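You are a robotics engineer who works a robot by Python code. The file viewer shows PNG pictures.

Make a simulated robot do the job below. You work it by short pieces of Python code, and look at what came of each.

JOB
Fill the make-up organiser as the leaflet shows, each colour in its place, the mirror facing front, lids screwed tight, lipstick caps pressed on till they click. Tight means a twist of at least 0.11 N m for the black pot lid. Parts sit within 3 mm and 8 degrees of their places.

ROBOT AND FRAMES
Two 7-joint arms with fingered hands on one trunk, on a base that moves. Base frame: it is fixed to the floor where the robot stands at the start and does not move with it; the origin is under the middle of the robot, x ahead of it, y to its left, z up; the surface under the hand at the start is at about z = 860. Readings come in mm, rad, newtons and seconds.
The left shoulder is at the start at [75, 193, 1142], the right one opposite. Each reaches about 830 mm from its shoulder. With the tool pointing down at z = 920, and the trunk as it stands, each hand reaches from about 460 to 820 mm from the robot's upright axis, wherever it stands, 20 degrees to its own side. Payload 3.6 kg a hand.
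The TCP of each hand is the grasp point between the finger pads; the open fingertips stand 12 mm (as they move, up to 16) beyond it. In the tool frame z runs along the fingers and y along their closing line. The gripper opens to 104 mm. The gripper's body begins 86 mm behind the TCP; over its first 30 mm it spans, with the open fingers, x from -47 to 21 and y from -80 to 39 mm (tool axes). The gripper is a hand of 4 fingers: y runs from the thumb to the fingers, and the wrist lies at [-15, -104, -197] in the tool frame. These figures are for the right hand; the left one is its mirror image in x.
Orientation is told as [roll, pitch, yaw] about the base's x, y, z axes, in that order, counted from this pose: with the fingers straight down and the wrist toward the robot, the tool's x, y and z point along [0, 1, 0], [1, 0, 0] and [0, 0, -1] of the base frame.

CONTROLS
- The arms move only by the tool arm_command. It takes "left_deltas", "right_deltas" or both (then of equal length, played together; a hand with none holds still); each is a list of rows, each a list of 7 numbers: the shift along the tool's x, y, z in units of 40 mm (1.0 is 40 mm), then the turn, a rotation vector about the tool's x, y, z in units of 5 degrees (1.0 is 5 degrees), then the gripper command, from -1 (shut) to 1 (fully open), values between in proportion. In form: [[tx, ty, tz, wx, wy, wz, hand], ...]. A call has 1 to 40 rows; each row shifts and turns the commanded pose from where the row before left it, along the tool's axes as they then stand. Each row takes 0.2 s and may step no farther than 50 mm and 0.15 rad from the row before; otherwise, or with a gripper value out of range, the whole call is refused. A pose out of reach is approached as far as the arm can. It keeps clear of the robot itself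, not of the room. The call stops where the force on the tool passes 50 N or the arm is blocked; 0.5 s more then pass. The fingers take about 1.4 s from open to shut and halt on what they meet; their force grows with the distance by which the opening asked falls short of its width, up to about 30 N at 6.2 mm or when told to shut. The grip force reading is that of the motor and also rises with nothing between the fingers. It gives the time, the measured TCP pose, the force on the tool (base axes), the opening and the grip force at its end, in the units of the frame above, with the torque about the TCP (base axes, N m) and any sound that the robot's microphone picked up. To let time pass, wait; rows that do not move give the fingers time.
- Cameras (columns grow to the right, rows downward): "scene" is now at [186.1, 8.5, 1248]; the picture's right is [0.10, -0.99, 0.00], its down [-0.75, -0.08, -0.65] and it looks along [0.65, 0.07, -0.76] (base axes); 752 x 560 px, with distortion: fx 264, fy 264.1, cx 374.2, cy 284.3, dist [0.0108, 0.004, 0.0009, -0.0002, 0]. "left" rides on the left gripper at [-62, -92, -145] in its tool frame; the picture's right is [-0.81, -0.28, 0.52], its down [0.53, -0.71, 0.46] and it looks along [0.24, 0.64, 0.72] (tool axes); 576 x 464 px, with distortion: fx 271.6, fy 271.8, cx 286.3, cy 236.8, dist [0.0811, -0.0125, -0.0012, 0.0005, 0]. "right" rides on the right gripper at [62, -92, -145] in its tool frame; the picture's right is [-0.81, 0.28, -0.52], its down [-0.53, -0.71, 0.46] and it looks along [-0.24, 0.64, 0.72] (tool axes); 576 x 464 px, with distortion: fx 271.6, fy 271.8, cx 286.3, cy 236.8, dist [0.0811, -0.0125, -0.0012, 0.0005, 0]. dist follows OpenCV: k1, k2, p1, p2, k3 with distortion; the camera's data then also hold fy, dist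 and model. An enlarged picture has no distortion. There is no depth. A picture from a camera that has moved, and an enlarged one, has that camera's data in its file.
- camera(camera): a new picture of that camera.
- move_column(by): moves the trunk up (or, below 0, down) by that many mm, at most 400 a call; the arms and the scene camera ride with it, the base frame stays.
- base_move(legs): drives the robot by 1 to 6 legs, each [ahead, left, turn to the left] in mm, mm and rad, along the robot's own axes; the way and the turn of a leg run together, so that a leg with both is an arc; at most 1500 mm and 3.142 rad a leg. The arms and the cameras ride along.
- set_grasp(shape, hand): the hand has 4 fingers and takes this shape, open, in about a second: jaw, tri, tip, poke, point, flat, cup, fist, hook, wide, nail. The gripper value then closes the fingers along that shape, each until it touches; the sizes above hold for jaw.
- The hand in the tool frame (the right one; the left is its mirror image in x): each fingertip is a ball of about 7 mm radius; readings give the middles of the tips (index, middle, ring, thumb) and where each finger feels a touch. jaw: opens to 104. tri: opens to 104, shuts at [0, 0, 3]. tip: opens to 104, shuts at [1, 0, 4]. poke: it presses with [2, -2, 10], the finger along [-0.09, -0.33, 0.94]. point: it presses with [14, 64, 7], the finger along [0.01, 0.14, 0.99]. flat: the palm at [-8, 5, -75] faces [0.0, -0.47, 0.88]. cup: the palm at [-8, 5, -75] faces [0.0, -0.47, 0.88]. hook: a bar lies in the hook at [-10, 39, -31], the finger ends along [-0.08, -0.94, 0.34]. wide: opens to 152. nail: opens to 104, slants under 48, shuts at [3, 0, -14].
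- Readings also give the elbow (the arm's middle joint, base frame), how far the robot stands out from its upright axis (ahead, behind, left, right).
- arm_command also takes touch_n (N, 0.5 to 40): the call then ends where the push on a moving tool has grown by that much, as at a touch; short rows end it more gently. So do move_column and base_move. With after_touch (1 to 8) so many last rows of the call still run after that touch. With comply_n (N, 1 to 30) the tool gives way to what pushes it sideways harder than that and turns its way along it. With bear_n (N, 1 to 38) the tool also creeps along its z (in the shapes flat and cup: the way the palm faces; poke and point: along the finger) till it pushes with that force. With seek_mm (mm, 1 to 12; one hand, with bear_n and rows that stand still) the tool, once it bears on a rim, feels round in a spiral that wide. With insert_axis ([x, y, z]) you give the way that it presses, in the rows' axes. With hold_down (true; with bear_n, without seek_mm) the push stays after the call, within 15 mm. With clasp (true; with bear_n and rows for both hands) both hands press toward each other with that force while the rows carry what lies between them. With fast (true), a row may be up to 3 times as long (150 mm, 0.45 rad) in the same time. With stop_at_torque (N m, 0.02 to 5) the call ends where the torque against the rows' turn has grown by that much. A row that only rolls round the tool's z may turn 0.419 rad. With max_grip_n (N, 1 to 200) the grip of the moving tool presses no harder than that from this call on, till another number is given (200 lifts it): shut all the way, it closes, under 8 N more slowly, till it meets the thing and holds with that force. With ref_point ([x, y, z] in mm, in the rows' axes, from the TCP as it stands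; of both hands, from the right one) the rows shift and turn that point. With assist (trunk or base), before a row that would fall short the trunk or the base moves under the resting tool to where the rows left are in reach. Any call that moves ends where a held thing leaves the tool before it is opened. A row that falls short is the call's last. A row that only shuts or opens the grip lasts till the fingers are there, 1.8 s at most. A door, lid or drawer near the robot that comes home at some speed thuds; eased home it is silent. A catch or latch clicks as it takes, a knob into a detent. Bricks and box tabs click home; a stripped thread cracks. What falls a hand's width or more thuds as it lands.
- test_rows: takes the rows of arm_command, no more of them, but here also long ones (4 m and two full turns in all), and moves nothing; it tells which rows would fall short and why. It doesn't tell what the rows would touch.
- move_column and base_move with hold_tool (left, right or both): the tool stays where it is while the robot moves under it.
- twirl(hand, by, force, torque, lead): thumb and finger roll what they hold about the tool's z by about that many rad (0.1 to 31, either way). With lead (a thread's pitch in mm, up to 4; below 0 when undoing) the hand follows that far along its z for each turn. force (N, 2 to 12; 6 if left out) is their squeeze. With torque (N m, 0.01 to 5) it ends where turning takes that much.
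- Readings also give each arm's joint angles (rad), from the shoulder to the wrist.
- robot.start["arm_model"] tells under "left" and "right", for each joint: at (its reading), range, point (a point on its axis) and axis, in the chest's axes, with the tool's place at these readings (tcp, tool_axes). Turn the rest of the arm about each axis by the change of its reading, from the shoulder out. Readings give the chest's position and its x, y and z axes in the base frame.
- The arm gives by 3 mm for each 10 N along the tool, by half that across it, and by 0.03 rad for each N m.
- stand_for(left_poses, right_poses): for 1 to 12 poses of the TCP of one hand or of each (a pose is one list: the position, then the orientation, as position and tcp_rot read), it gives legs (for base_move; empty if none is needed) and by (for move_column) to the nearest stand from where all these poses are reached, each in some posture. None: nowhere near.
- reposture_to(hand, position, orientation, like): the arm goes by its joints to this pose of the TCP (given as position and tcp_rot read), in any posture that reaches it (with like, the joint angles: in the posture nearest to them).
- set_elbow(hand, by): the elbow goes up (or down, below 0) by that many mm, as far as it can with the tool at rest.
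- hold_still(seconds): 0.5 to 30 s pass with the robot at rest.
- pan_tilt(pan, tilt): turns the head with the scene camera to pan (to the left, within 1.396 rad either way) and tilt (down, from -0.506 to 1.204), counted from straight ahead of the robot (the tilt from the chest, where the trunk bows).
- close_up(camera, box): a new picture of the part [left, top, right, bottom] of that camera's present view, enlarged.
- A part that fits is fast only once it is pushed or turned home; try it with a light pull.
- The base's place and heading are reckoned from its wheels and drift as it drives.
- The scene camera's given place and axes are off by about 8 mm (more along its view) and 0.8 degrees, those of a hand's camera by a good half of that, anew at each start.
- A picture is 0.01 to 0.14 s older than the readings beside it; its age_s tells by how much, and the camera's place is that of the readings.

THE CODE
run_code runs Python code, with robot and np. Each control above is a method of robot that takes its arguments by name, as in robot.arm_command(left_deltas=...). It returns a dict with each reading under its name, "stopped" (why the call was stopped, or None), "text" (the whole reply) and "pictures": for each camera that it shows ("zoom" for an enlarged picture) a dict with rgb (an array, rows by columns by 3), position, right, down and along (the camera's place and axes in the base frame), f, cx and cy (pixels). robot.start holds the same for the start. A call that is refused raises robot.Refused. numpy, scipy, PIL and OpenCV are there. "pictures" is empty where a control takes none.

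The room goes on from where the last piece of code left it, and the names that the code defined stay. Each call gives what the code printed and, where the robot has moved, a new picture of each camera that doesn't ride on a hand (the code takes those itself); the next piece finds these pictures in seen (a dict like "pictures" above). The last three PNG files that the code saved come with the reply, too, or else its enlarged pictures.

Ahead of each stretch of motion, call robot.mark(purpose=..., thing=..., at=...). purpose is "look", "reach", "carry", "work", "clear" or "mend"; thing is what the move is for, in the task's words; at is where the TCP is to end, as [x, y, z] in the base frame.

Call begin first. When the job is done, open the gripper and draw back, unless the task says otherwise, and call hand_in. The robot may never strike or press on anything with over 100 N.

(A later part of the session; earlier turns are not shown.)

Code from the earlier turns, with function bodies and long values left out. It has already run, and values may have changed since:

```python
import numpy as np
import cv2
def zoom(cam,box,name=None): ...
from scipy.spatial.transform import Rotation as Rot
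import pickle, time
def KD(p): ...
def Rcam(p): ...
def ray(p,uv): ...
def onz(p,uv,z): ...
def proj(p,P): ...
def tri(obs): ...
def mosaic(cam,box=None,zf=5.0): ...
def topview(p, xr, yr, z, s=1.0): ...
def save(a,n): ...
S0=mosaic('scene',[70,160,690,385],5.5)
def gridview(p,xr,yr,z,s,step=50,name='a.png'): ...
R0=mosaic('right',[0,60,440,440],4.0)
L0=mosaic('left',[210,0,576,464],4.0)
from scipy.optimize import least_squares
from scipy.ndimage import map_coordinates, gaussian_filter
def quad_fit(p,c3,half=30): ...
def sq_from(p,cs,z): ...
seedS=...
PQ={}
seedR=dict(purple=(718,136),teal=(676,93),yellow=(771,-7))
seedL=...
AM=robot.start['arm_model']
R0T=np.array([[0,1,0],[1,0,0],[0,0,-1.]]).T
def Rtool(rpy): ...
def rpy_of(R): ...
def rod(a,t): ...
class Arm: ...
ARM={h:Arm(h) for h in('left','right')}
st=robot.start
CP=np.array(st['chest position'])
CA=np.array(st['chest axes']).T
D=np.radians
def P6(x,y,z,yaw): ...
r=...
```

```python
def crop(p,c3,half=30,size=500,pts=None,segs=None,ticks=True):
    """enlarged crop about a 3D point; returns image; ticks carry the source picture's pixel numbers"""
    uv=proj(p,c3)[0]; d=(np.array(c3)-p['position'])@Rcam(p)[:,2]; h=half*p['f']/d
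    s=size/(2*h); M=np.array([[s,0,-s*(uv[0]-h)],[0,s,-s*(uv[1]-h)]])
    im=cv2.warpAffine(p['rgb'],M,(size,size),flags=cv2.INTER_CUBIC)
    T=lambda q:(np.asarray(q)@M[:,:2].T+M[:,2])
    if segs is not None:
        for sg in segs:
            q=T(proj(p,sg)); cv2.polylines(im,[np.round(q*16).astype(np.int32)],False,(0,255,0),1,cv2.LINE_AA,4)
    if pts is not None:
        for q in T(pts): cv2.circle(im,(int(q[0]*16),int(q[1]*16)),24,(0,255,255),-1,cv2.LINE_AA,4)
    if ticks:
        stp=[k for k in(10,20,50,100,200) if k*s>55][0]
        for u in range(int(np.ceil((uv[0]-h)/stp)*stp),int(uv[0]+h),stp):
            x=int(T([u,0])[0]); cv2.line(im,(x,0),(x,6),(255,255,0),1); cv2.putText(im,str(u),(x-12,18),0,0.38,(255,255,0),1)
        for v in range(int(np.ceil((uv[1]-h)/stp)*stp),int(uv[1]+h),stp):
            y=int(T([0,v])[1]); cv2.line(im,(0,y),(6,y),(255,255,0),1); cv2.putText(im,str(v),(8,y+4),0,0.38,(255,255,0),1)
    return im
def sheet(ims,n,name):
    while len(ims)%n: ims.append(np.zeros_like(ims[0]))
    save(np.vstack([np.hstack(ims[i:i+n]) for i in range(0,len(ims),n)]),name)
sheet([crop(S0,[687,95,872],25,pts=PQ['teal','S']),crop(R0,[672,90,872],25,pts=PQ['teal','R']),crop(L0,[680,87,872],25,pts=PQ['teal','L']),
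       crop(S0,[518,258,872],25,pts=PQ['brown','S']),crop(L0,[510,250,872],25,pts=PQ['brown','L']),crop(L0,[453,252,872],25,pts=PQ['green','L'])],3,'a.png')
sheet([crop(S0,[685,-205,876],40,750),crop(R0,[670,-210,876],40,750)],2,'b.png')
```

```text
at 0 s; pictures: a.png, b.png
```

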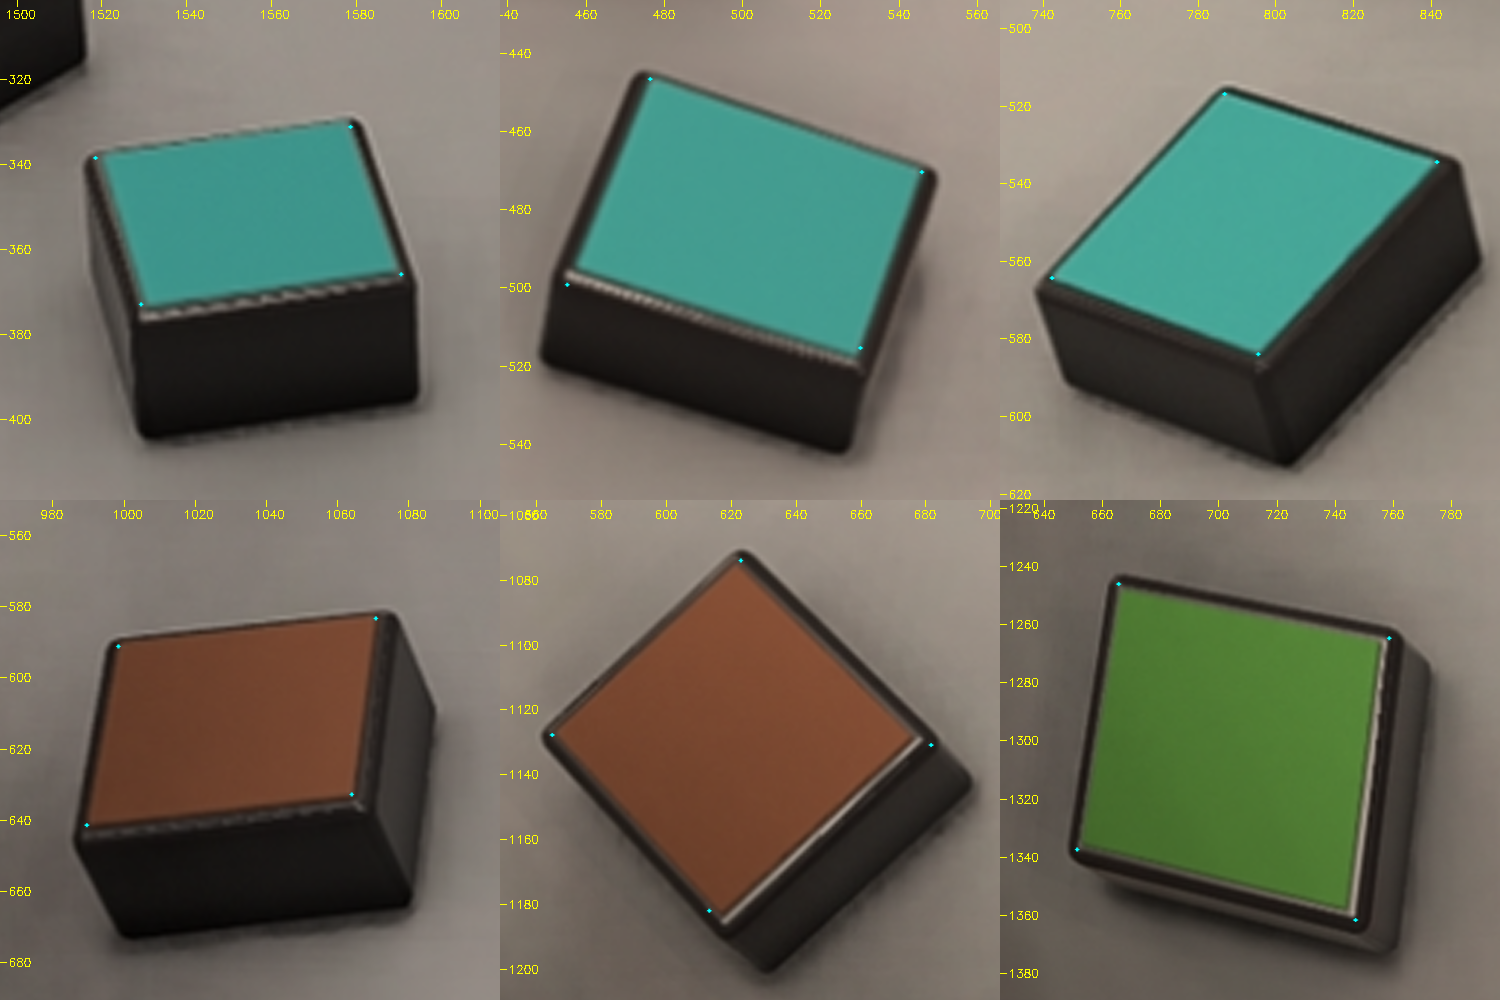

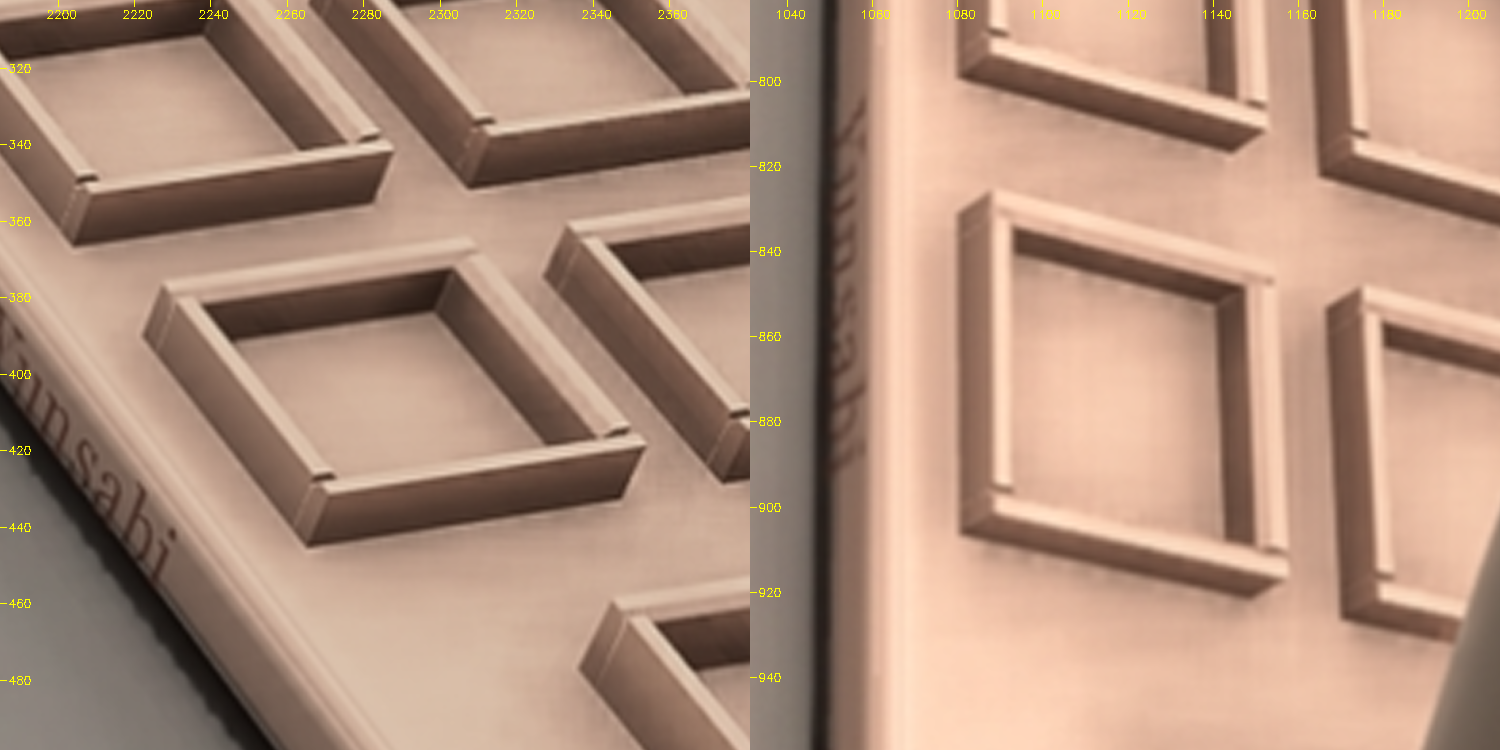

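```python
def Rz(a): c,s=np.cos(a),np.sin(a); return np.array([[c,-s,0],[s,c,0],[0,0,1.]])
def frameview(p,o,th,xr,yr,z,s,step=20):
    xs=np.arange(xr[0],xr[1],1/s);ys=np.arange(yr[1],yr[0],-1/s)
    X,Y=np.meshgrid(xs,ys)
    P=np.c_[X.ravel(),Y.ravel(),np.zeros(X.size)]@Rz(th).T+[o[0],o[1],z]
    uv=proj(p,P).astype(np.float32).reshape(*X.shape,2)
    im=cv2.remap(p['rgb'],uv[...,0],uv[...,1],cv2.INTER_LINEAR); ov=im.copy()
    if step:
        for x in range(int(np.ceil(xr[0]/step)*step),int(xr[1]),step):
            u=int(round((x-xr[0])*s));cv2.line(ov,(u,0),(u,im.shape[0]),(0,255,255),1);cv2.putText(im,str(x),(u+2,12),0,0.4,(255,255,0),1);cv2.putText(ov,str(x),(u+2,12),0,0.4,(255,255,0),1)
        for y in range(int(np.ceil(yr[0]/step)*step),int(yr[1]),step):
            v=int(round((yr[1]-y)*s));cv2.line(ov,(0,v),(im.shape[1],v),(0,255,255),1);cv2.putText(im,str(y),(2,v-2),0,0.4,(255,255,0),1);cv2.putText(ov,str(y),(2,v-2),0,0.4,(255,255,0),1)
    return cv2.addWeighted(im,0.6,ov,0.4,0)
save(frameview(S0,(714,-272),D(198),(-200,200),(-120,125),872,3.8),'a.png')
```

```text
at 0 s; pictures: a.png
```

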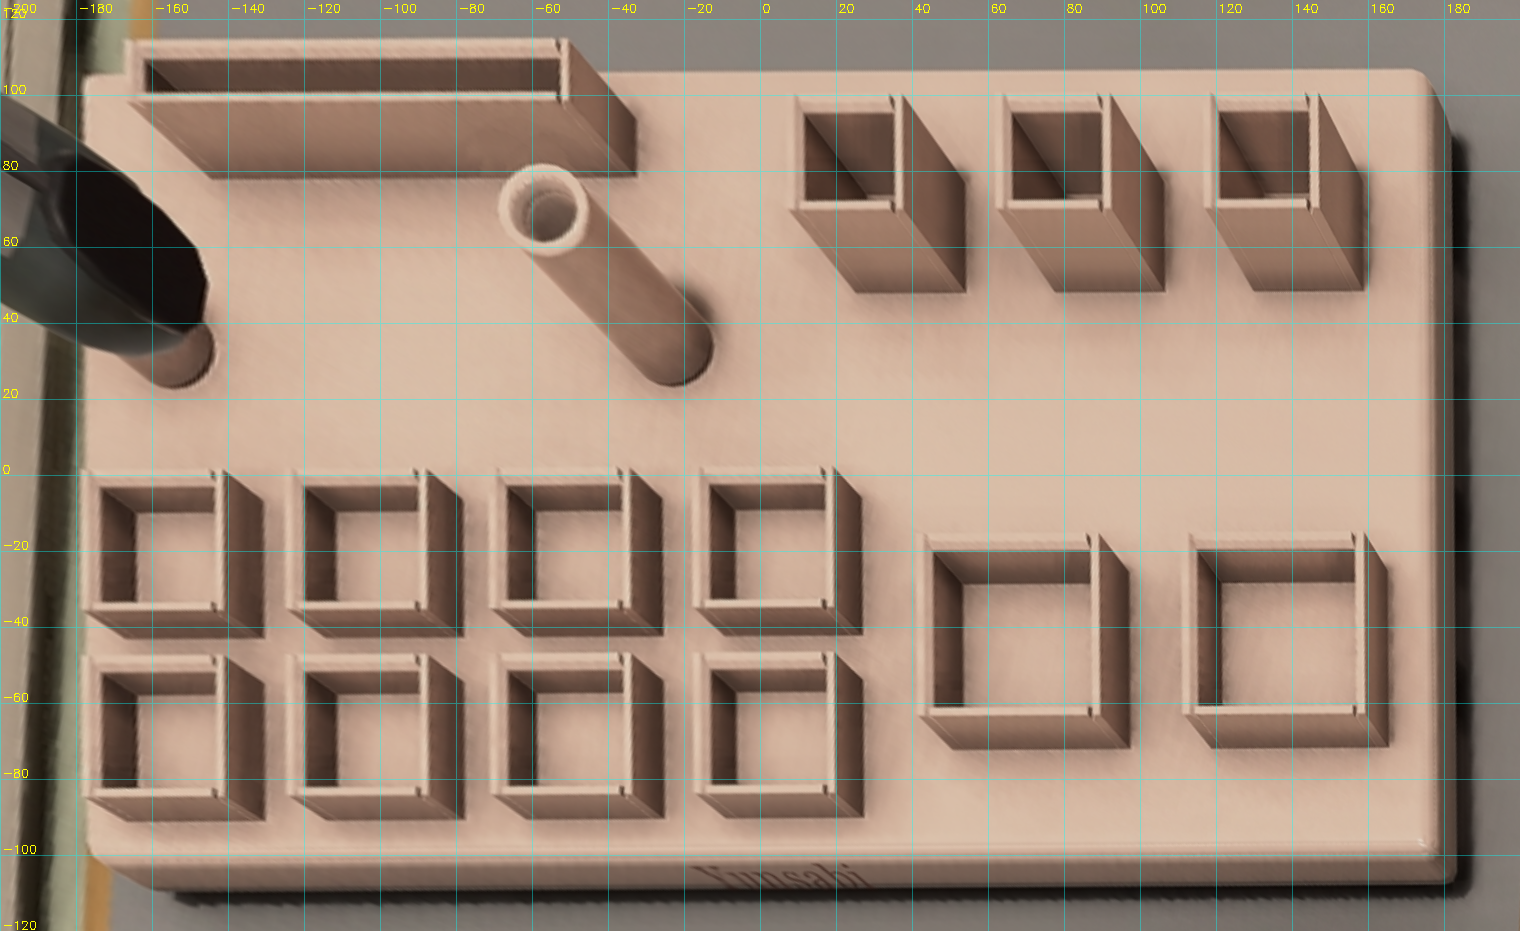

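```python
src='''
def camcorr(p,c):
    """picture dict with its pose corrected by c=(shift in camera axes mm, rotvec in camera axes rad)"""
    R=Rcam(p); q=dict(p); q['position']=p['position']+R@c[:3]; R2=R@Rot.from_rotvec(c[3:6]).as_matrix()
    q['right'],q['down'],q['along']=R2.T; return q
def moved(p,R,t):
    q=dict(p); q['position']=R@p['position']+t; q['right'],q['down'],q['along']=(R@Rcam(p)).T; return q
def pocket_list(g):
    L=[]
    for j in range(2):
        for i in range(4): L.append((f'pan{j}{i}',g['px']+g['pdx']*i,g['py']-g['pdy']*j,g['pa'],g['pa'],g['pb'],g['pb'],g['ph']))
    for i in range(2): L.append((f'pot{i}',g['ox']+g['odx']*i,g['oy'],g['oa'],g['oa'],g['ob'],g['ob'],g['oh']))
    for i in range(3): L.append((f'lip{i}',g['lx']+g['ldx']*i,g['ly'],g['la'],g['la'],g['lb'],g['lb'],g['lh']))
    L.append(('mir',g['mx'],g['my'],g['ma'],g['ma2'],g['mb'],g['mb2'],g['mh']))
    return L
G0=dict(px=-148.7,pdx=52.5,py=-24.3,pdy=48,pa=18.2,pb=15.2,ph=7,ox=73.9,odx=68,oy=-48.5,oa=23.4,ob=20.4,oh=9,lx=39.6,ldx=52.5,ly=62.4,la=14.4,lb=11.4,lh=16.5,mx=-88.5,my=85.5,ma=56,ma2=7.5,mb=53,mb2=4.5,mh=15,ch=1.5,b0x=-154.5,b1x=-23,by=34.3,br=10.7,bh=27)
def org_samples(g,n=5):
    """edge samples in the organiser frame (z=0 on its plate): point, tangent, face normal, way into the dark face, owner"""
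    P=[];T=[];N=[];Dk=[];own=[]
    for (nm,x,y,ax,ay,bx,by,h) in pocket_list(g):
        for nx,ny in((1,0),(-1,0),(0,1),(0,-1)):
            t=np.array([-ny,nx,0.]);nn=np.array([nx,ny,0.])
            for inner in(0,1):
                off=((bx if nx else by) if inner else (ax if nx else ay)); ln=(by if nx else bx)
                m=n*3 if (nm=='mir' and ny) else n
                for z,dk in((0,1),(h-(g['ch'] if inner else 0),-1)):
                    for s in np.linspace(-0.8,0.8,m):
                        P.append(np.array([x,y,z])+nn*off+t*ln*s);T.append(t);N.append(-nn if inner else nn);Dk.append([0,0,dk]);own.append(nm)
    for nm,x in(('b0',g['b0x']),('b1',g['b1x'])):
        for a in np.arange(0,360,15):
            nn=np.array([np.cos(D(a)),np.sin(D(a)),0]);t=np.array([-nn[1],nn[0],0])
            for z,dk in((0,1),(g['bh'],-1)):
                P.append(np.array([x,g['by'],z])+nn*g['br']);T.append(t);N.append(nn);Dk.append([0,0,dk]);own.append(nm)
    return np.array(P),np.array(T),np.array(N),np.array(Dk,float),np.array(own)
def org_boxes(g):
    B=[]
    for (nm,x,y,ax,ay,bx,by,h) in pocket_list(g):
        B+=[([x-ax,y-ay,0],[x-bx,y+ay,h]),([x+bx,y-ay,0],[x+ax,y+ay,h]),([x-ax,y-ay,0],[x+ax,y-by,h]),([x-ax,y+by,0],[x+ax,y+ay,h])]
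    for x in(g['b0x'],g['b1x']): B.append(([x-g['br']*.7,g['by']-g['br']*.7,0],[x+g['br']*.7,g['by']+g['br']*.7,g['bh']]))
    return np.array(B,float)
def occluded(P,N,c,B,grow=0.5):
    o=P+N*1.0+[0,0,0.2]; d=c-o
    with np.errstate(divide='ignore',invalid='ignore'):
        t0=(B[None,:,0]-grow-o[:,None])/d[:,None];t1=(B[None,:,1]+grow-o[:,None])/d[:,None]
    tn=np.minimum(t0,t1).max(2);tf=np.maximum(t0,t1).min(2)
    return ((tn<tf)&(tf>0)&(tn<1)).any(1)
def search(p,P,T,Dk,rmm,img=None,minstr=2.0,check=None):
    """for each 3D edge sample: nearest bright-to-dark edge along the picture normal"""
    u=proj(p,P);t=proj(p,P+T*0.5)-u;t/=np.linalg.norm(t,axis=1,keepdims=True)+1e-9
    n=np.c_[t[:,1],-t[:,0]];sg=np.sign(((proj(p,P+Dk*0.5)-u)*n).sum(1));n*=sg[:,None]
    dep=(P-p['position'])@Rcam(p)[:,2]; sc=p['f']/np.maximum(dep,1)
    if img is None:
        if 'gray' not in p: p['gray']=p['rgb'].astype(np.float32).mean(2)
        img=p['gray']
    H,W=img.shape; tgt=u.copy();ok=np.zeros(len(P),bool);stg=np.zeros(len(P))
    for i in range(len(P)):
        r=max(2.0,rmm*sc[i])
        if dep[i]<20 or not(r+4<u[i,0]<W-r-5 and r+4<u[i,1]<H-r-5): continue
        ss=np.arange(-r-3,r+3,0.5)
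        Q=u[i]+ss[:,None,None]*n[i]+np.linspace(-1,1,5)[None,:,None]*t[i]*max(1.5,0.8*sc[i])
        pr=map_coordinates(img,[Q[...,1],Q[...,0]],order=1)
        if pr.min()==0 and img is p.get('gray'): continue
        pr=pr.mean(1)
        gr=-np.gradient(gaussian_filter(pr,2.0,mode='nearest'))*2
        w=gr*np.exp(-0.5*(ss/(1.2*r))**2); k=np.argmax(w[5:-5])+5
        while k+1<len(gr)-4 and gr[k+1]>gr[k]: k+=1
        while k-1>3 and gr[k-1]>gr[k]: k-=1
        if k<=4 or k>=len(gr)-5 or gr[k]<minstr: continue
        dd=0.5*(gr[k-1]-gr[k+1])/(gr[k-1]-2*gr[k]+gr[k+1]-1e-9)
        tgt[i]=u[i]+n[i]*(ss[k]+0.5*dd);ok[i]=True;stg[i]=gr[k]
    return tgt,n,ok,sc
def pinkmask(p):
    if 'pink' not in p:
        im=cv2.GaussianBlur(p['rgb'],(0,0),1.5).astype(np.float32)+1
        m=((im[...,0]/im[...,2]>1.3)&(im[...,0]/im[...,1]>1.13)&(im[...,0]/im[...,1]<1.65)&(im[...,1]>im[...,2]*1.04)&(im[...,0]/im[...,2]<2.1)&(im[...,0]>50)).astype(np.uint8)
        p['pink']=cv2.erode(cv2.morphologyEx(m,cv2.MORPH_CLOSE,np.ones((3,3),np.uint8)),np.ones((7,7),np.uint8))
    return p['pink']
def org_match(p,po,g,rmm,skip=()):
    """p: picture; po: the same picture with its pose in the organiser frame"""
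    P,T,N,Dk,own=org_samples(g); c=po['position']; v=c-P; v/=np.linalg.norm(v,axis=1,keepdims=True)
    vis=((v*N).sum(1)>np.where(np.char.startswith(own,'b'),0.3,0.16))&~occluded(P,N,c,org_boxes(g))&~np.isin(own,list(skip))
    idx=np.where(vis)[0]
    if 'gray' not in p: p['gray']=p['rgb'].astype(np.float32).mean(2)
    po['gray']=p['gray']
    tgt,n,ok,sc=search(po,P[idx],T[idx],Dk[idx],rmm)
    m=pinkmask(p); ti=np.clip(np.round(tgt).astype(int),0,np.array(m.shape[::-1])-1)
    ok&=m[ti[:,1],ti[:,0]]>0
    return idx[ok],tgt[ok],n[ok],sc[ok]
def in_org(p,pose):
    """pose=(x,y,z,yaw) of the organiser"""
    R=Rz(pose[3]).T; return moved(p,R,-R@np.array(pose[:3]))
def org_segs(g):
    S=[]
    for (nm,x,y,ax,ay,bx,by,h) in pocket_list(g):
        for a,b,z in((ax,ay,h),(ax,ay,0),(bx,by,h-g['ch'])): S.append(np.array([[x-a,y-b,z],[x+a,y-b,z],[x+a,y+b,z],[x-a,y+b,z],[x-a,y-b,z]]))
    a=np.linspace(0,2*np.pi,25)
    for x in(g['b0x'],g['b1x']):
        for z in(0,g['bh']): S.append(np.c_[x+g['br']*np.cos(a),g['by']+g['br']*np.sin(a),np.full(25,z)])
    return S
'''
exec(src); open('lib1.py','w').write(src)
# first: each camera alone, the layout fixed
def fit_cam_org(p,pose,g,rs=(3,2,1,0.6),skip=(),c0=None,prior=(10,0.03)):
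    po=in_org(p,pose); c=np.zeros(6) if c0 is None else c0.copy(); P=org_samples(g)[0]
    for r in rs:
        idx,tgt,n,sc=org_match(p,camcorr(po,c),g,r,skip)
        f=lambda c:np.r_[((proj(camcorr(po,c),P[idx])-tgt)*n).sum(1)/sc/0.2,c[:3]/prior[0],c[3:]/prior[1]]
        s=least_squares(f,c,loss='cauchy',f_scale=max(1,r*1.5),x_scale=[1,1,1,.002,.002,.002]); c=s.x
    e=s.fun[:-6]*0.2
    return c,len(idx),np.median(np.abs(e)),(idx,tgt,n,sc)
pose0=np.array([714,-272,872,D(198)])
cS,n,e,mS=fit_cam_org(S0,pose0,G0,rs=(1.5,1,.6));print(cS,n,e)
poseR=pose0+[-15,-5,0,0]
cR,n,e,mR=fit_cam_org(R0,poseR,G0);print(cR,n,e)
sheet([crop(camcorr(in_org(S0,pose0),cS),[0,0,0],190,900,pts=mS[1],segs=org_segs(G0)),crop(camcorr(in_org(R0,poseR),cR),[0,0,0],190,900,pts=mR[1],segs=org_segs(G0))],2,'a.png')
```

```text
[-0.07  0.6   1.2   0.    0.    0.  ] 538 0.16102361923340605
[-0.98  3.14 -0.    0.01  0.01  0.01] 266 0.07501910379750143
at 0 s; pictures: a.png
```

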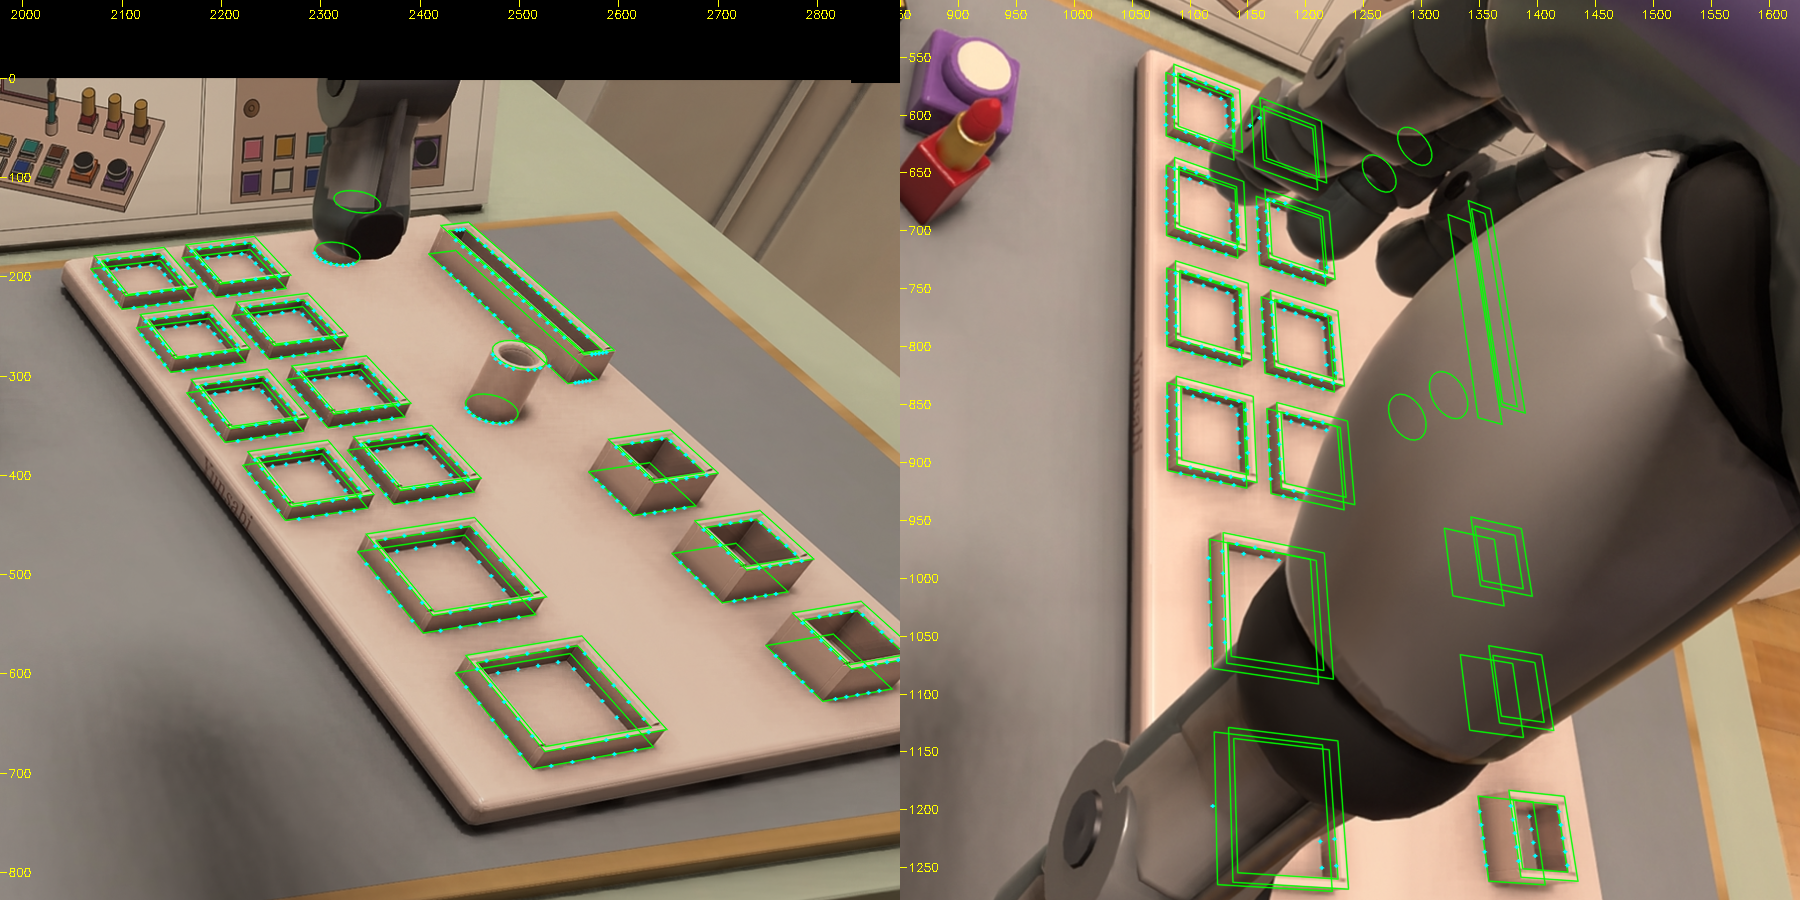

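```python
src='''
def quad_fit(p,c3,half=30,white=False):
    uv=proj(p,c3)[0]; d=(np.array(c3)-p['position'])@Rcam(p)[:,2]; sc=p['f']/d; h=int(half*sc*1.4)
    u,v=int(uv[0]),int(uv[1]); H,W=p['rgb'].shape[:2]
    if d<30 or not(5<u<W-5 and 5<v<H-5): return None
    x0,y0=max(0,u-h),max(0,v-h)
    im=cv2.GaussianBlur(p['rgb'][y0:v+h,x0:u+h].astype(np.float32),(0,0),0.8)
    c=np.median(im[v-y0-3:v-y0+4,u-x0-3:u-x0+4].reshape(-1,3),0)
    dist=np.linalg.norm(im-c,axis=2)
    m=(dist<0.22*np.linalg.norm(c)+4).astype(np.uint8)
    m=cv2.morphologyEx(m,cv2.MORPH_OPEN,np.ones((5,5),np.uint8))
    n,lab=cv2.connectedComponents(m,connectivity=4)
    l=lab[v-y0,u-x0]
    if l==0: return None
    cn=max(cv2.findContours((lab==l).astype(np.uint8),cv2.RETR_EXTERNAL,cv2.CHAIN_APPROX_NONE)[0],key=len)
    hull=cv2.convexHull(cn)
    for e in np.linspace(0.01,0.1,20):
        q=cv2.approxPolyDP(hull,e*cv2.arcLength(hull,True),True)
        if len(q)<=4: break
    if len(q)!=4: return None
    q=q.reshape(4,2).astype(float); cen=q.mean(0)
    nt=np.array([1.1,1,0.9]);nt/=np.linalg.norm(nt)
    ch=c if white else c-(c@nt)*nt
    g=im@(ch/np.linalg.norm(ch)); lines=[]
    rr=max(5,1.2*sc); ss=np.arange(-rr,rr,0.25)
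    for i in range(4):
        a,b=q[i],q[(i+1)%4]; t=(b-a)/np.linalg.norm(b-a); nn=np.array([t[1],-t[0]])
        if nn@(a-cen)<0: nn=-nn
        pts=[]
        for s in np.linspace(0.12,0.88,21):
            o=a+(b-a)*s; P=o+ss[:,None]*nn
            pr=map_coordinates(g,[P[:,1],P[:,0]],order=1,mode='nearest')
            gr=-np.gradient(gaussian_filter(pr,3,mode='nearest')); k=np.argmax(gr[2:-2])+2
            pts.append(o+ss[k]*nn)
        vx,vy,xx,yy=cv2.fitLine(np.array(pts,np.float32),cv2.DIST_L1,0,0.01,0.01).ravel().astype(float)
        lines.append(np.cross([xx,yy,1],[xx+vx*50,yy+vy*50,1]))
    cs=[]
    for i in range(4):
        x=np.cross(lines[i-1],lines[i]); cs.append(x[:2]/x[2]+[x0,y0])
    return np.array(cs)
def sq(x,y,yaw,a,z): return np.array([[a,a,0],[-a,a,0],[-a,-a,0],[a,-a,0]])@Rz(yaw).T+[x,y,z]
def order_like(p,cs,P):
    u=proj(p,P); u=u-u.mean(0)+cs.mean(0)
    return cs[[np.argmin(np.linalg.norm(cs-a,axis=1)) for a in u]]
class Prm:
    def __init__(s): s.v={};s.mu={};s.sd={}
    def add(s,k,v,sd,mu=None):
        v=np.atleast_1d(np.array(v,float)); s.v[k]=v; s.mu[k]=v.copy() if mu is None else np.array(mu,float); s.sd[k]=np.ones_like(v)*sd
    def solve(s,terms,free,verbose=True,it=8,fs=2.0):
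        """terms: list of (keys, fn(v)->residuals); robust Gauss-Newton"""
        off={};n=0
        for k in free: off[k]=n;n+=len(s.v[k])
        for _ in range(it):
            Hh=np.zeros((n,n));b=np.zeros(n);al=[]
            for keys,fn in terms:
                r=fn(s.v);al.append(r);ks=[k for k in keys if k in off]
                if not ks or len(r)==0: continue
                J=[];ix=[]
                for k in ks:
                    for i in range(len(s.v[k])):
                        e=min(s.sd[k][i],1.0)*1e-3; s.v[k][i]+=e; J.append((fn(s.v)-r)/e); s.v[k][i]-=e; ix.append(off[k]+i)
                J=np.array(J).T;w=1/(1+(r/fs)**2) if _>0 else 1/np.sqrt(1+(r/fs)**2)
                Hh[np.ix_(ix,ix)]+=J.T@(J*w[:,None]);b[ix]+=J.T@(r*w)
            for k in free:
                ix=np.arange(len(s.v[k]))+off[k];Hh[ix,ix]+=1/s.sd[k]**2;b[ix]+=(s.v[k]-s.mu[k])/s.sd[k]**2
            d=-np.linalg.solve(Hh,b)
            for k in free: s.v[k]+=d[off[k]:off[k]+len(s.v[k])]
        C=np.sqrt(np.diag(np.linalg.inv(Hh))); s.err={k:C[off[k]:off[k]+len(s.v[k])] for k in free}
        s.res=[fn(s.v) for _,fn in terms]
'''
exec(src); open('lib2.py','w').write(src)
np.set_printoptions(precision=3,suppress=True,linewidth=170)
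PICS={'S0':S0,'R0':R0,'L0':L0}
S0['stand']=R0['stand']=L0['stand']=0
V=Prm()
V.add('scene',np.zeros(6),[4,4,6,.009,.009,.009]);V.add('left',np.zeros(6),[2.5,2.5,3.5,.005,.005,.005]);V.add('right',np.zeros(6),[2.5,2.5,3.5,.005,.005,.005])
V.add('stand0',np.zeros(3),[10,10,.02])
V.add('org',[705,-275,872,D(198)],[30,30,30,.2])
GK=list(G0);V.add('g',[G0[k] for k in GK],[0.001 if k in('px','py') else 3 for k in GK])
V.add('pantop',[876,12.6],[20,2])
def cpic(k,v=None):
    v=V.v if v is None else v
    p=PICS[k]; c=v[p['cam']]+v.get('j'+k,0); q=camcorr(p,c); s=v['stand%d'%p['stand']]
    ctr=np.array([600,0,0.]); R=Rz(s[2]); return moved(q,R,ctr-R@ctr+[s[0],s[1],0])
def pkeys(k): return [PICS[k]['cam'],'j'+k,'stand%d'%PICS[k]['stand']]
for k in PICS: V.add('j'+k,np.zeros(6),[.4,.4,.4,.001,.001,.001])
TERMS={}
def add_pan_obs(n,k,seed):
    cs=quad_fit(PICS[k],seed,white=n=='white'); c,yaw,sd=sq_from(PICS[k],cs,876); print(n,k,c,round(yaw,1),sd)
    if n not in V.v: V.add(n,[c[0],c[1],D(yaw)],[30,30,.3])
    cs=order_like(PICS[k],cs,sq(*V.v[n],12.6,876)); sc=PICS[k]['f']/((c-PICS[k]['position'])@Rcam(PICS[k])[:,2])
    TERMS[n,k]=(pkeys(k)+[n,'pantop'],lambda v:((proj(cpic(k,v),sq(*v[n],v['pantop'][1],v['pantop'][0]))-cs)/sc/0.15).ravel())
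for n,s in seedS.items(): add_pan_obs(n,'S0',[*s,860])
for n,s in seedR.items(): add_pan_obs(n,'R0',[*s,872])
for n,s in seedL.items(): add_pan_obs(n,'L0',[*s,872])
_gc={}
def gP(gv):
    key=gv.tobytes()
    if key not in _gc:
        if len(_gc)>200:_gc.clear()
        _gc[key]=org_samples(dict(zip(GK,gv)))[0]
    return _gc[key]
def add_org_obs(k,m):
    idx,tgt,n,sc=m
    TERMS['org',k]=(pkeys(k)+['org','g'],lambda v:((proj(in_org(cpic(k,v),v['org']),gP(v['g'])[idx])-tgt)*n).sum(1)/sc/0.2)
add_org_obs('S0',mS);add_org_obs('R0',mR)
t0=time.time()
V.solve(list(TERMS.values()),[k for k in V.v if k!='stand0'],it=12);print(time.time()-t0)
for k in V.v:
    if k in V.err: print(k,V.v[k],'+-',V.err[k] if k!='g' else '')
print(dict(zip(GK,V.v['g'].round(2).tolist())))
print({k:round(float(np.median(np.abs(r))),2) for k,r in zip(TERMS,V.res)})
```

```text
pink S0 [593.978 477.189 876.   ] -10.6 [26.467 26.078 26.008 26.082]
white S0 [471.643 479.    876.   ] 13.7 [25.379 25.315 25.479 25.42 ]
brown S0 [518.554 258.543 876.   ] 14.9 [25.363 25.771 25.474 25.969]
green S0 [461.27  260.828 876.   ] -37.6 [25.659 25.32  25.601 25.375]
blue S0 [703.401 208.371 876.   ] -31.1 [25.62  25.232 25.26  25.345]
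purple S0 [730.873 138.987 876.   ] -38.3 [25.547 25.152 25.288 25.416]
teal S0 [687.726  95.139 876.   ] 18.5 [25.276 25.161 25.287 25.469]
yellow S0 [783.766  -2.151 876.   ] 36.1 [25.589 25.84  25.696 25.93 ]
purple R0 [714.935 134.327 876.   ] -38.4 [25.143 25.235 25.125 25.217]
teal R0 [672.83   90.794 876.   ] 18.9 [25.384 25.044 25.262 25.063]
yellow R0 [768.281  -6.067 876.   ] 36.6 [25.497 25.467 25.745 25.556]
white L0 [463.167 471.751 876.   ] 13.6 [25.531 25.52  25.565 25.529]
brown L0 [510.709 250.609 876.   ] 15.0 [25.325 25.507 25.301 25.522]
green L0 [453.369 252.965 876.   ] -37.5 [25.338 25.269 25.399 25.313]
blue L0 [695.604 200.28  876.   ] -31.0 [25.531 25.286 25.409 25.446]
purple L0 [723.22 130.94 876.  ] -38.5 [25.653 25.311 25.354 25.498]
teal L0 [680.425  87.01  876.   ] 19.0 [25.387 25.347 25.448 25.506]
yellow L0 [776.357 -10.04  876.   ] 36.6 [25.76  25.753 25.74  25.749]
2.786137819290161
scene [ 4.009  3.305 -6.397 -0.003  0.001 -0.003] +- [1.833 1.897 2.393 0.001 0.002 0.003]
left [-2.773  1.791  1.557  0.002  0.001 -0.001] +- [1.814 1.753 2.255 0.002 0.002 0.002]
right [ 1.612 -0.641  3.274  0.008  0.004  0.005] +- [1.837 1.703 2.225 0.002 0.002 0.002]
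org [ 701.063 -275.66   877.316    3.466] +- [3.976 2.768 3.194 0.003]
g [-148.7     51.791  -24.3     47.649   18.108   14.825    7.072   71.541   67.323  -49.79    22.706   20.61     9.225   38.085   51.794   61.285   14.231   11.483
   16.478  -88.4     85.267   55.317    7.742   52.216    4.56    14.392    1.163 -153.349  -23.974   33.143   10.377   26.522] +- 
pantop [876.557  12.725] +- [3.202 0.088]
jS0 [ 0.04   0.033 -0.028 -0.     0.    -0.   ] +- [0.398 0.398 0.399 0.001 0.001 0.001]
jR0 [ 0.041 -0.016  0.043  0.     0.     0.   ] +- [0.398 0.397 0.398 0.001 0.001 0.001]
jL0 [-0.071  0.046  0.02   0.     0.    -0.   ] +- [0.398 0.397 0.398 0.001 0.001 0.001]
pink [585.674 471.234  -0.182] +- [2.796 3.226 0.006]
white [463.742 473.456   0.239] +- [2.42  3.179 0.004]
brown [511.276 253.386   0.26 ] +- [2.261 2.083 0.005]
green [454.077 255.731  -0.655] +- [2.106 2.061 0.004]
blue [695.958 203.15   -0.54 ] +- [3.045 2.129 0.005]
purple [723.711 133.861  -0.669] +- [3.167 2.04  0.004]
teal [680.96   90.004   0.33 ] +- [2.931 1.933 0.004]
yellow [777.214  -7.265   0.637] +- [3.466 2.193 0.004]
{'px': -148.7, 'pdx': 51.79, 'py': -24.3, 'pdy': 47.65, 'pa': 18.11, 'pb': 14.83, 'ph': 7.07, 'ox': 71.54, 'odx': 67.32, 'oy': -49.79, 'oa': 22.71, 'ob': 20.61, 'oh': 9.22, 'lx': 38.08, 'ldx': 51.79, 'ly': 61.28, 'la': 14.23, 'lb': 11.48, 'lh': 16.48, 'mx': -88.4, 'my': 85.27, 'ma': 55.32, 'ma2': 7.74, 'mb': 52.22, 'mb2': 4.56, 'mh': 14.39, 'ch': 1.16, 'b0x': -153.35, 'b1x': -23.97, 'by': 33.14, 'br': 10.38, 'bh': 26.52}
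{('pink', 'S0'): 0.85, ('white', 'S0'): 0.33, ('brown', 'S0'): 0.3, ('green', 'S0'): 0.3, ('blue', 'S0'): 0.24, ('purple', 'S0'): 0.3, ('teal', 'S0'): 0.21, ('yellow', 'S0'): 0.7, ('purple', 'R0'): 0.13, ('teal', 'R0'): 0.23, ('yellow', 'R0'): 1.01, ('white', 'L0'): 0.12, ('brown', 'L0'): 0.45, ('green', 'L0'): 0.65, ('blue', 'L0'): 0.14, ('purple', 'L0'): 0.32, ('teal', 'L0'): 0.3, ('yellow', 'L0'): 1.06, ('org', 'S0'): 0.09, ('org', 'R0'): 0.15}
at 0 s; pictures: none, as the robot has not moved
```

```python
src='''
def prim_samples(prims,c,ref=None):
    """visible edge samples of upright boxes ('b',x,y,yaw,ax,ay,z0,z1) and cylinders ('c',x,y,r,z0,z1), seen from c"""
    P=[];T=[];tag=[]
    for pi,pr in enumerate(prims):
        pr0=pr if ref is None else ref[pi]
        if pr[0]=='b':
            _,x,y,yaw,ax,ay,z0,z1=pr; R=Rz(yaw); o=np.array([x,y,0]); cl=Rz(pr0[3]).T@(c-[pr0[1],pr0[2],0])
            fs=[(1,0),(0,1),(-1,0),(0,-1)]; vis=[(cl[0]*a+cl[1]*b)>(pr0[4] if a else pr0[5]) for a,b in fs]
            for i,(a,b) in enumerate(fs):
                t=np.array([-b,a,0.]); m=np.array([a*ax,b*ay,0]); ln=ay if a else ax
                for s in np.linspace(-.75,.75,7):
                    P.append(o+R@(m+t*ln*s)+[0,0,z1]);T.append(R@t);tag.append((pi,'topnear' if vis[i] else 'top'))
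                    if vis[i]: P.append(o+R@(m+t*ln*s)+[0,0,z0]);T.append(R@t);tag.append((pi,'bot'))
                if vis[i]!=vis[(i+1)%4]:
                    for s in np.linspace(.15,.85,7): P.append(o+R@(m+t*ln)+[0,0,z0+(z1-z0)*s]);T.append([0,0,1.]);tag.append((pi,'side'))
        else:
            _,x,y,r,z0,z1=pr; a0=np.arctan2(c[1]-y,c[0]-x); dd=np.hypot(c[1]-y,c[0]-x); da=np.arccos(min(0.99,r/dd))
            for a in np.arange(0,360,15):
                nn=np.array([np.cos(a0+D(a)),np.sin(a0+D(a)),0]); near=np.cos(D(a))>0.2
                P.append([x,y,z1]+nn*r);T.append([-nn[1],nn[0],0]);tag.append((pi,'topnear' if np.cos(D(a))>0 else 'top'))
                if near: P.append([x,y,z0]+nn*r);T.append([-nn[1],nn[0],0]);tag.append((pi,'bot'))
            for sg in(1,-1):
                nn=np.array([np.cos(a0+sg*da),np.sin(a0+sg*da),0])
                for s in np.linspace(.15,.85,7): P.append([x,y,z0+(z1-z0)*s]+nn*r);T.append([0,0,1.]);tag.append((pi,'side'))
    return np.array(P,float),np.array(T,float),tag
def prim_hidden(P,tag,prims,c):
    hid=np.zeros(len(P),bool); d=c-P; d/=np.linalg.norm(d,axis=1,keepdims=True)
    own=np.array([t[0] for t in tag])
    for s in np.arange(1.5,120,1.5):
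        Q=P+d*s
        for pi,pr in enumerate(prims):
            if pr[0]=='b':
                L=(Q-[pr[1],pr[2],0])@Rz(pr[3]); ins=(abs(L[:,0])<pr[4]+.7)&(abs(L[:,1])<pr[5]+.7)&(Q[:,2]>pr[6])&(Q[:,2]<pr[7]+.5)
            else: ins=(np.hypot(Q[:,0]-pr[1],Q[:,1]-pr[2])<pr[3]+.7)&(Q[:,2]>pr[4])&(Q[:,2]<pr[5]+.5)
            hid|=ins&(own!=pi)
    return hid
def prim_segs(prims):
    S=[];a=np.linspace(0,2*np.pi,33)
    for pr in prims:
        if pr[0]=='b':
            _,x,y,yaw,ax,ay,z0,z1=pr; C=np.array([[ax,ay,0],[-ax,ay,0],[-ax,-ay,0],[ax,-ay,0],[ax,ay,0]])@Rz(yaw).T+[x,y,0]
            S+=[C+[0,0,z0],C+[0,0,z1]]+[np.array([q+[0,0,z0],q+[0,0,z1]]) for q in C[:4]]
        else:
            _,x,y,r,z0,z1=pr
            for z in(z0,z1): S.append(np.c_[x+r*np.cos(a),y+r*np.sin(a),np.full(33,z)])
    return S
def search_col(p,P,T,rmm,minstr=3.0):
    u=proj(p,P);t=proj(p,P+T*0.5)-u;t/=np.linalg.norm(t,axis=1,keepdims=True)+1e-9
    n=np.c_[t[:,1],-t[:,0]]; dep=(P-p['position'])@Rcam(p)[:,2]; sc=p['f']/np.maximum(dep,1)
    img=p['rgb'];H,W=img.shape[:2]; tgt=u.copy();ok=np.zeros(len(P),bool)
    for i in range(len(P)):
        r=max(2.0,rmm*sc[i])
        if dep[i]<20 or not(r+4<u[i,0]<W-r-5 and r+4<u[i,1]<H-r-5): continue
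        ss=np.arange(-r-3,r+3,0.5)
        Q=(u[i]+ss[:,None,None]*n[i]+np.linspace(-1,1,5)[None,:,None]*t[i]*max(1.5,0.8*sc[i])).astype(np.float32)
        pr=cv2.remap(img,Q[...,0],Q[...,1],cv2.INTER_LINEAR).astype(float).mean(1)
        gr=np.linalg.norm(np.gradient(gaussian_filter(pr,(2.0,0),mode='nearest'),axis=0),axis=1)*2
        w=gr*np.exp(-0.5*(ss/(1.2*r))**2); k=np.argmax(w[5:-5])+5
        while k+1<len(gr)-4 and gr[k+1]>gr[k]: k+=1
        while k-1>3 and gr[k-1]>gr[k]: k-=1
        if k<=4 or k>=len(gr)-5 or gr[k]<minstr: continue
        tgt[i]=u[i]+n[i]*ss[k];ok[i]=True
    return tgt,n,ok,sc
def fit_prims(pics,model,x0,sd,rs=(3,2,1.2,.8),use=None,show=None,half=40,size=450,zc=None):
    x=np.array(x0,float);sd=np.array(sd,float)
    for r in rs:
        ms=[];ref=model(x)
        for p in pics:
            P,T,tag=prim_samples(ref,p['position']); keep=~prim_hidden(P,tag,ref,p['position'])
            keep&=np.array([(use(t) if use else t[1]!='topnear') for t in tag])
            idx=np.where(keep)[0];tgt,n,ok,sc=search_col(p,P[idx],T[idx],r);ms.append((idx[ok],tgt[ok],n[ok],sc[ok]))
        def f(x):
            out=[((proj(p,prim_samples(model(x),p['position'],ref)[0][i])-t)*n).sum(1)/sc/0.25 for p,(i,t,n,sc) in zip(pics,ms) if len(i)]
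            return np.concatenate(out+[(x-x0)/sd])
        s=least_squares(f,x,loss='cauchy',f_scale=max(1,1.5*r),x_scale=np.minimum(sd,1),max_nfev=15);x=s.x
    pr=model(x); zc=zc or np.mean([pr[0][-2],pr[-1][-1]])
    ims=[crop(p,[pr[0][1],pr[0][2],zc],half,size,pts=m[1],segs=prim_segs(pr),ticks=False) for p,m in zip(pics,ms)]
    return x,float(np.median(np.abs(s.fun[:-len(x)]))*0.25),ims
'''
exec(src); open('lib3.py','w').write(src)
cS0,cR0,cL0=cpic('S0'),cpic('R0'),cpic('L0')
ims=[]
m=lambda x:[('b',x[0],x[1],x[2],x[3],x[3],x[4],x[5])]
for n,ps in(('teal',[cS0,cR0,cL0]),('purple',[cS0,cR0,cL0])):
    x,e,im=fit_prims(ps,m,[*V.v[n],14,861,876],[1,1,.02,2,3,3],half=28);print(n,x,e);ims+=im
m=lambda x:[('c',x[0],x[1],x[2],x[3],x[4])]
x,e,im=fit_prims([cS0,cR0,cL0],m,[716,33,18,861,876],[5,5,3,3,3],half=30);print('lid',x,e);ims+=im
sheet(ims,3,'a.png');ims=[]
x,e,im=fit_prims([cS0,cR0,cL0],m,[757,178,11.5,861,907],[5,5,3,3,5],rs=(6,4,2,1));print('cap',x,e);ims+=im
mp=lambda x:[('b',x[0],x[1],x[2],x[3],x[3],x[4],x[5]),('c',x[0],x[1],x[6],x[5],x[7])]
x,e,im=fit_prims([cS0,cR0,cL0],mp,[757,-62,D(15),19.5,861,880,14,888],[5,5,.2,2,2,3,2,3],rs=(4,3,2,1));print('pot',x,e);ims+=im
x,e,im=fit_prims([cS0,cR0,cL0],mp,[707,-67,D(-15),10.5,861,893,8,910],[5,5,.2,2,2,3,2,3],rs=(4,3,2,1),half=50,zc=895);print('lip',x,e);ims+=im
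sheet(ims,3,'b.png')
```

```text
teal [680.9    90.08    0.329  14.093 861.113 876.092] 0.0666491516856532
purple [723.587 133.859  -0.674  14.013 861.013 876.166] 0.02280695993821822
lid [718.306  33.386  18.467 860.951 874.625] 0.014305540804791145
cap [760.223 180.96   11.449 860.809 902.571] 0.058603553232178314
pot [756.224 -63.216   0.298  18.564 859.776 883.314  14.21  890.899] 0.1823290668188624
lip [710.118 -70.017  -0.396  10.512 861.049 891.229   8.428 904.057] 0.2232364615711026
at 0 s; pictures: a.png, b.png
```

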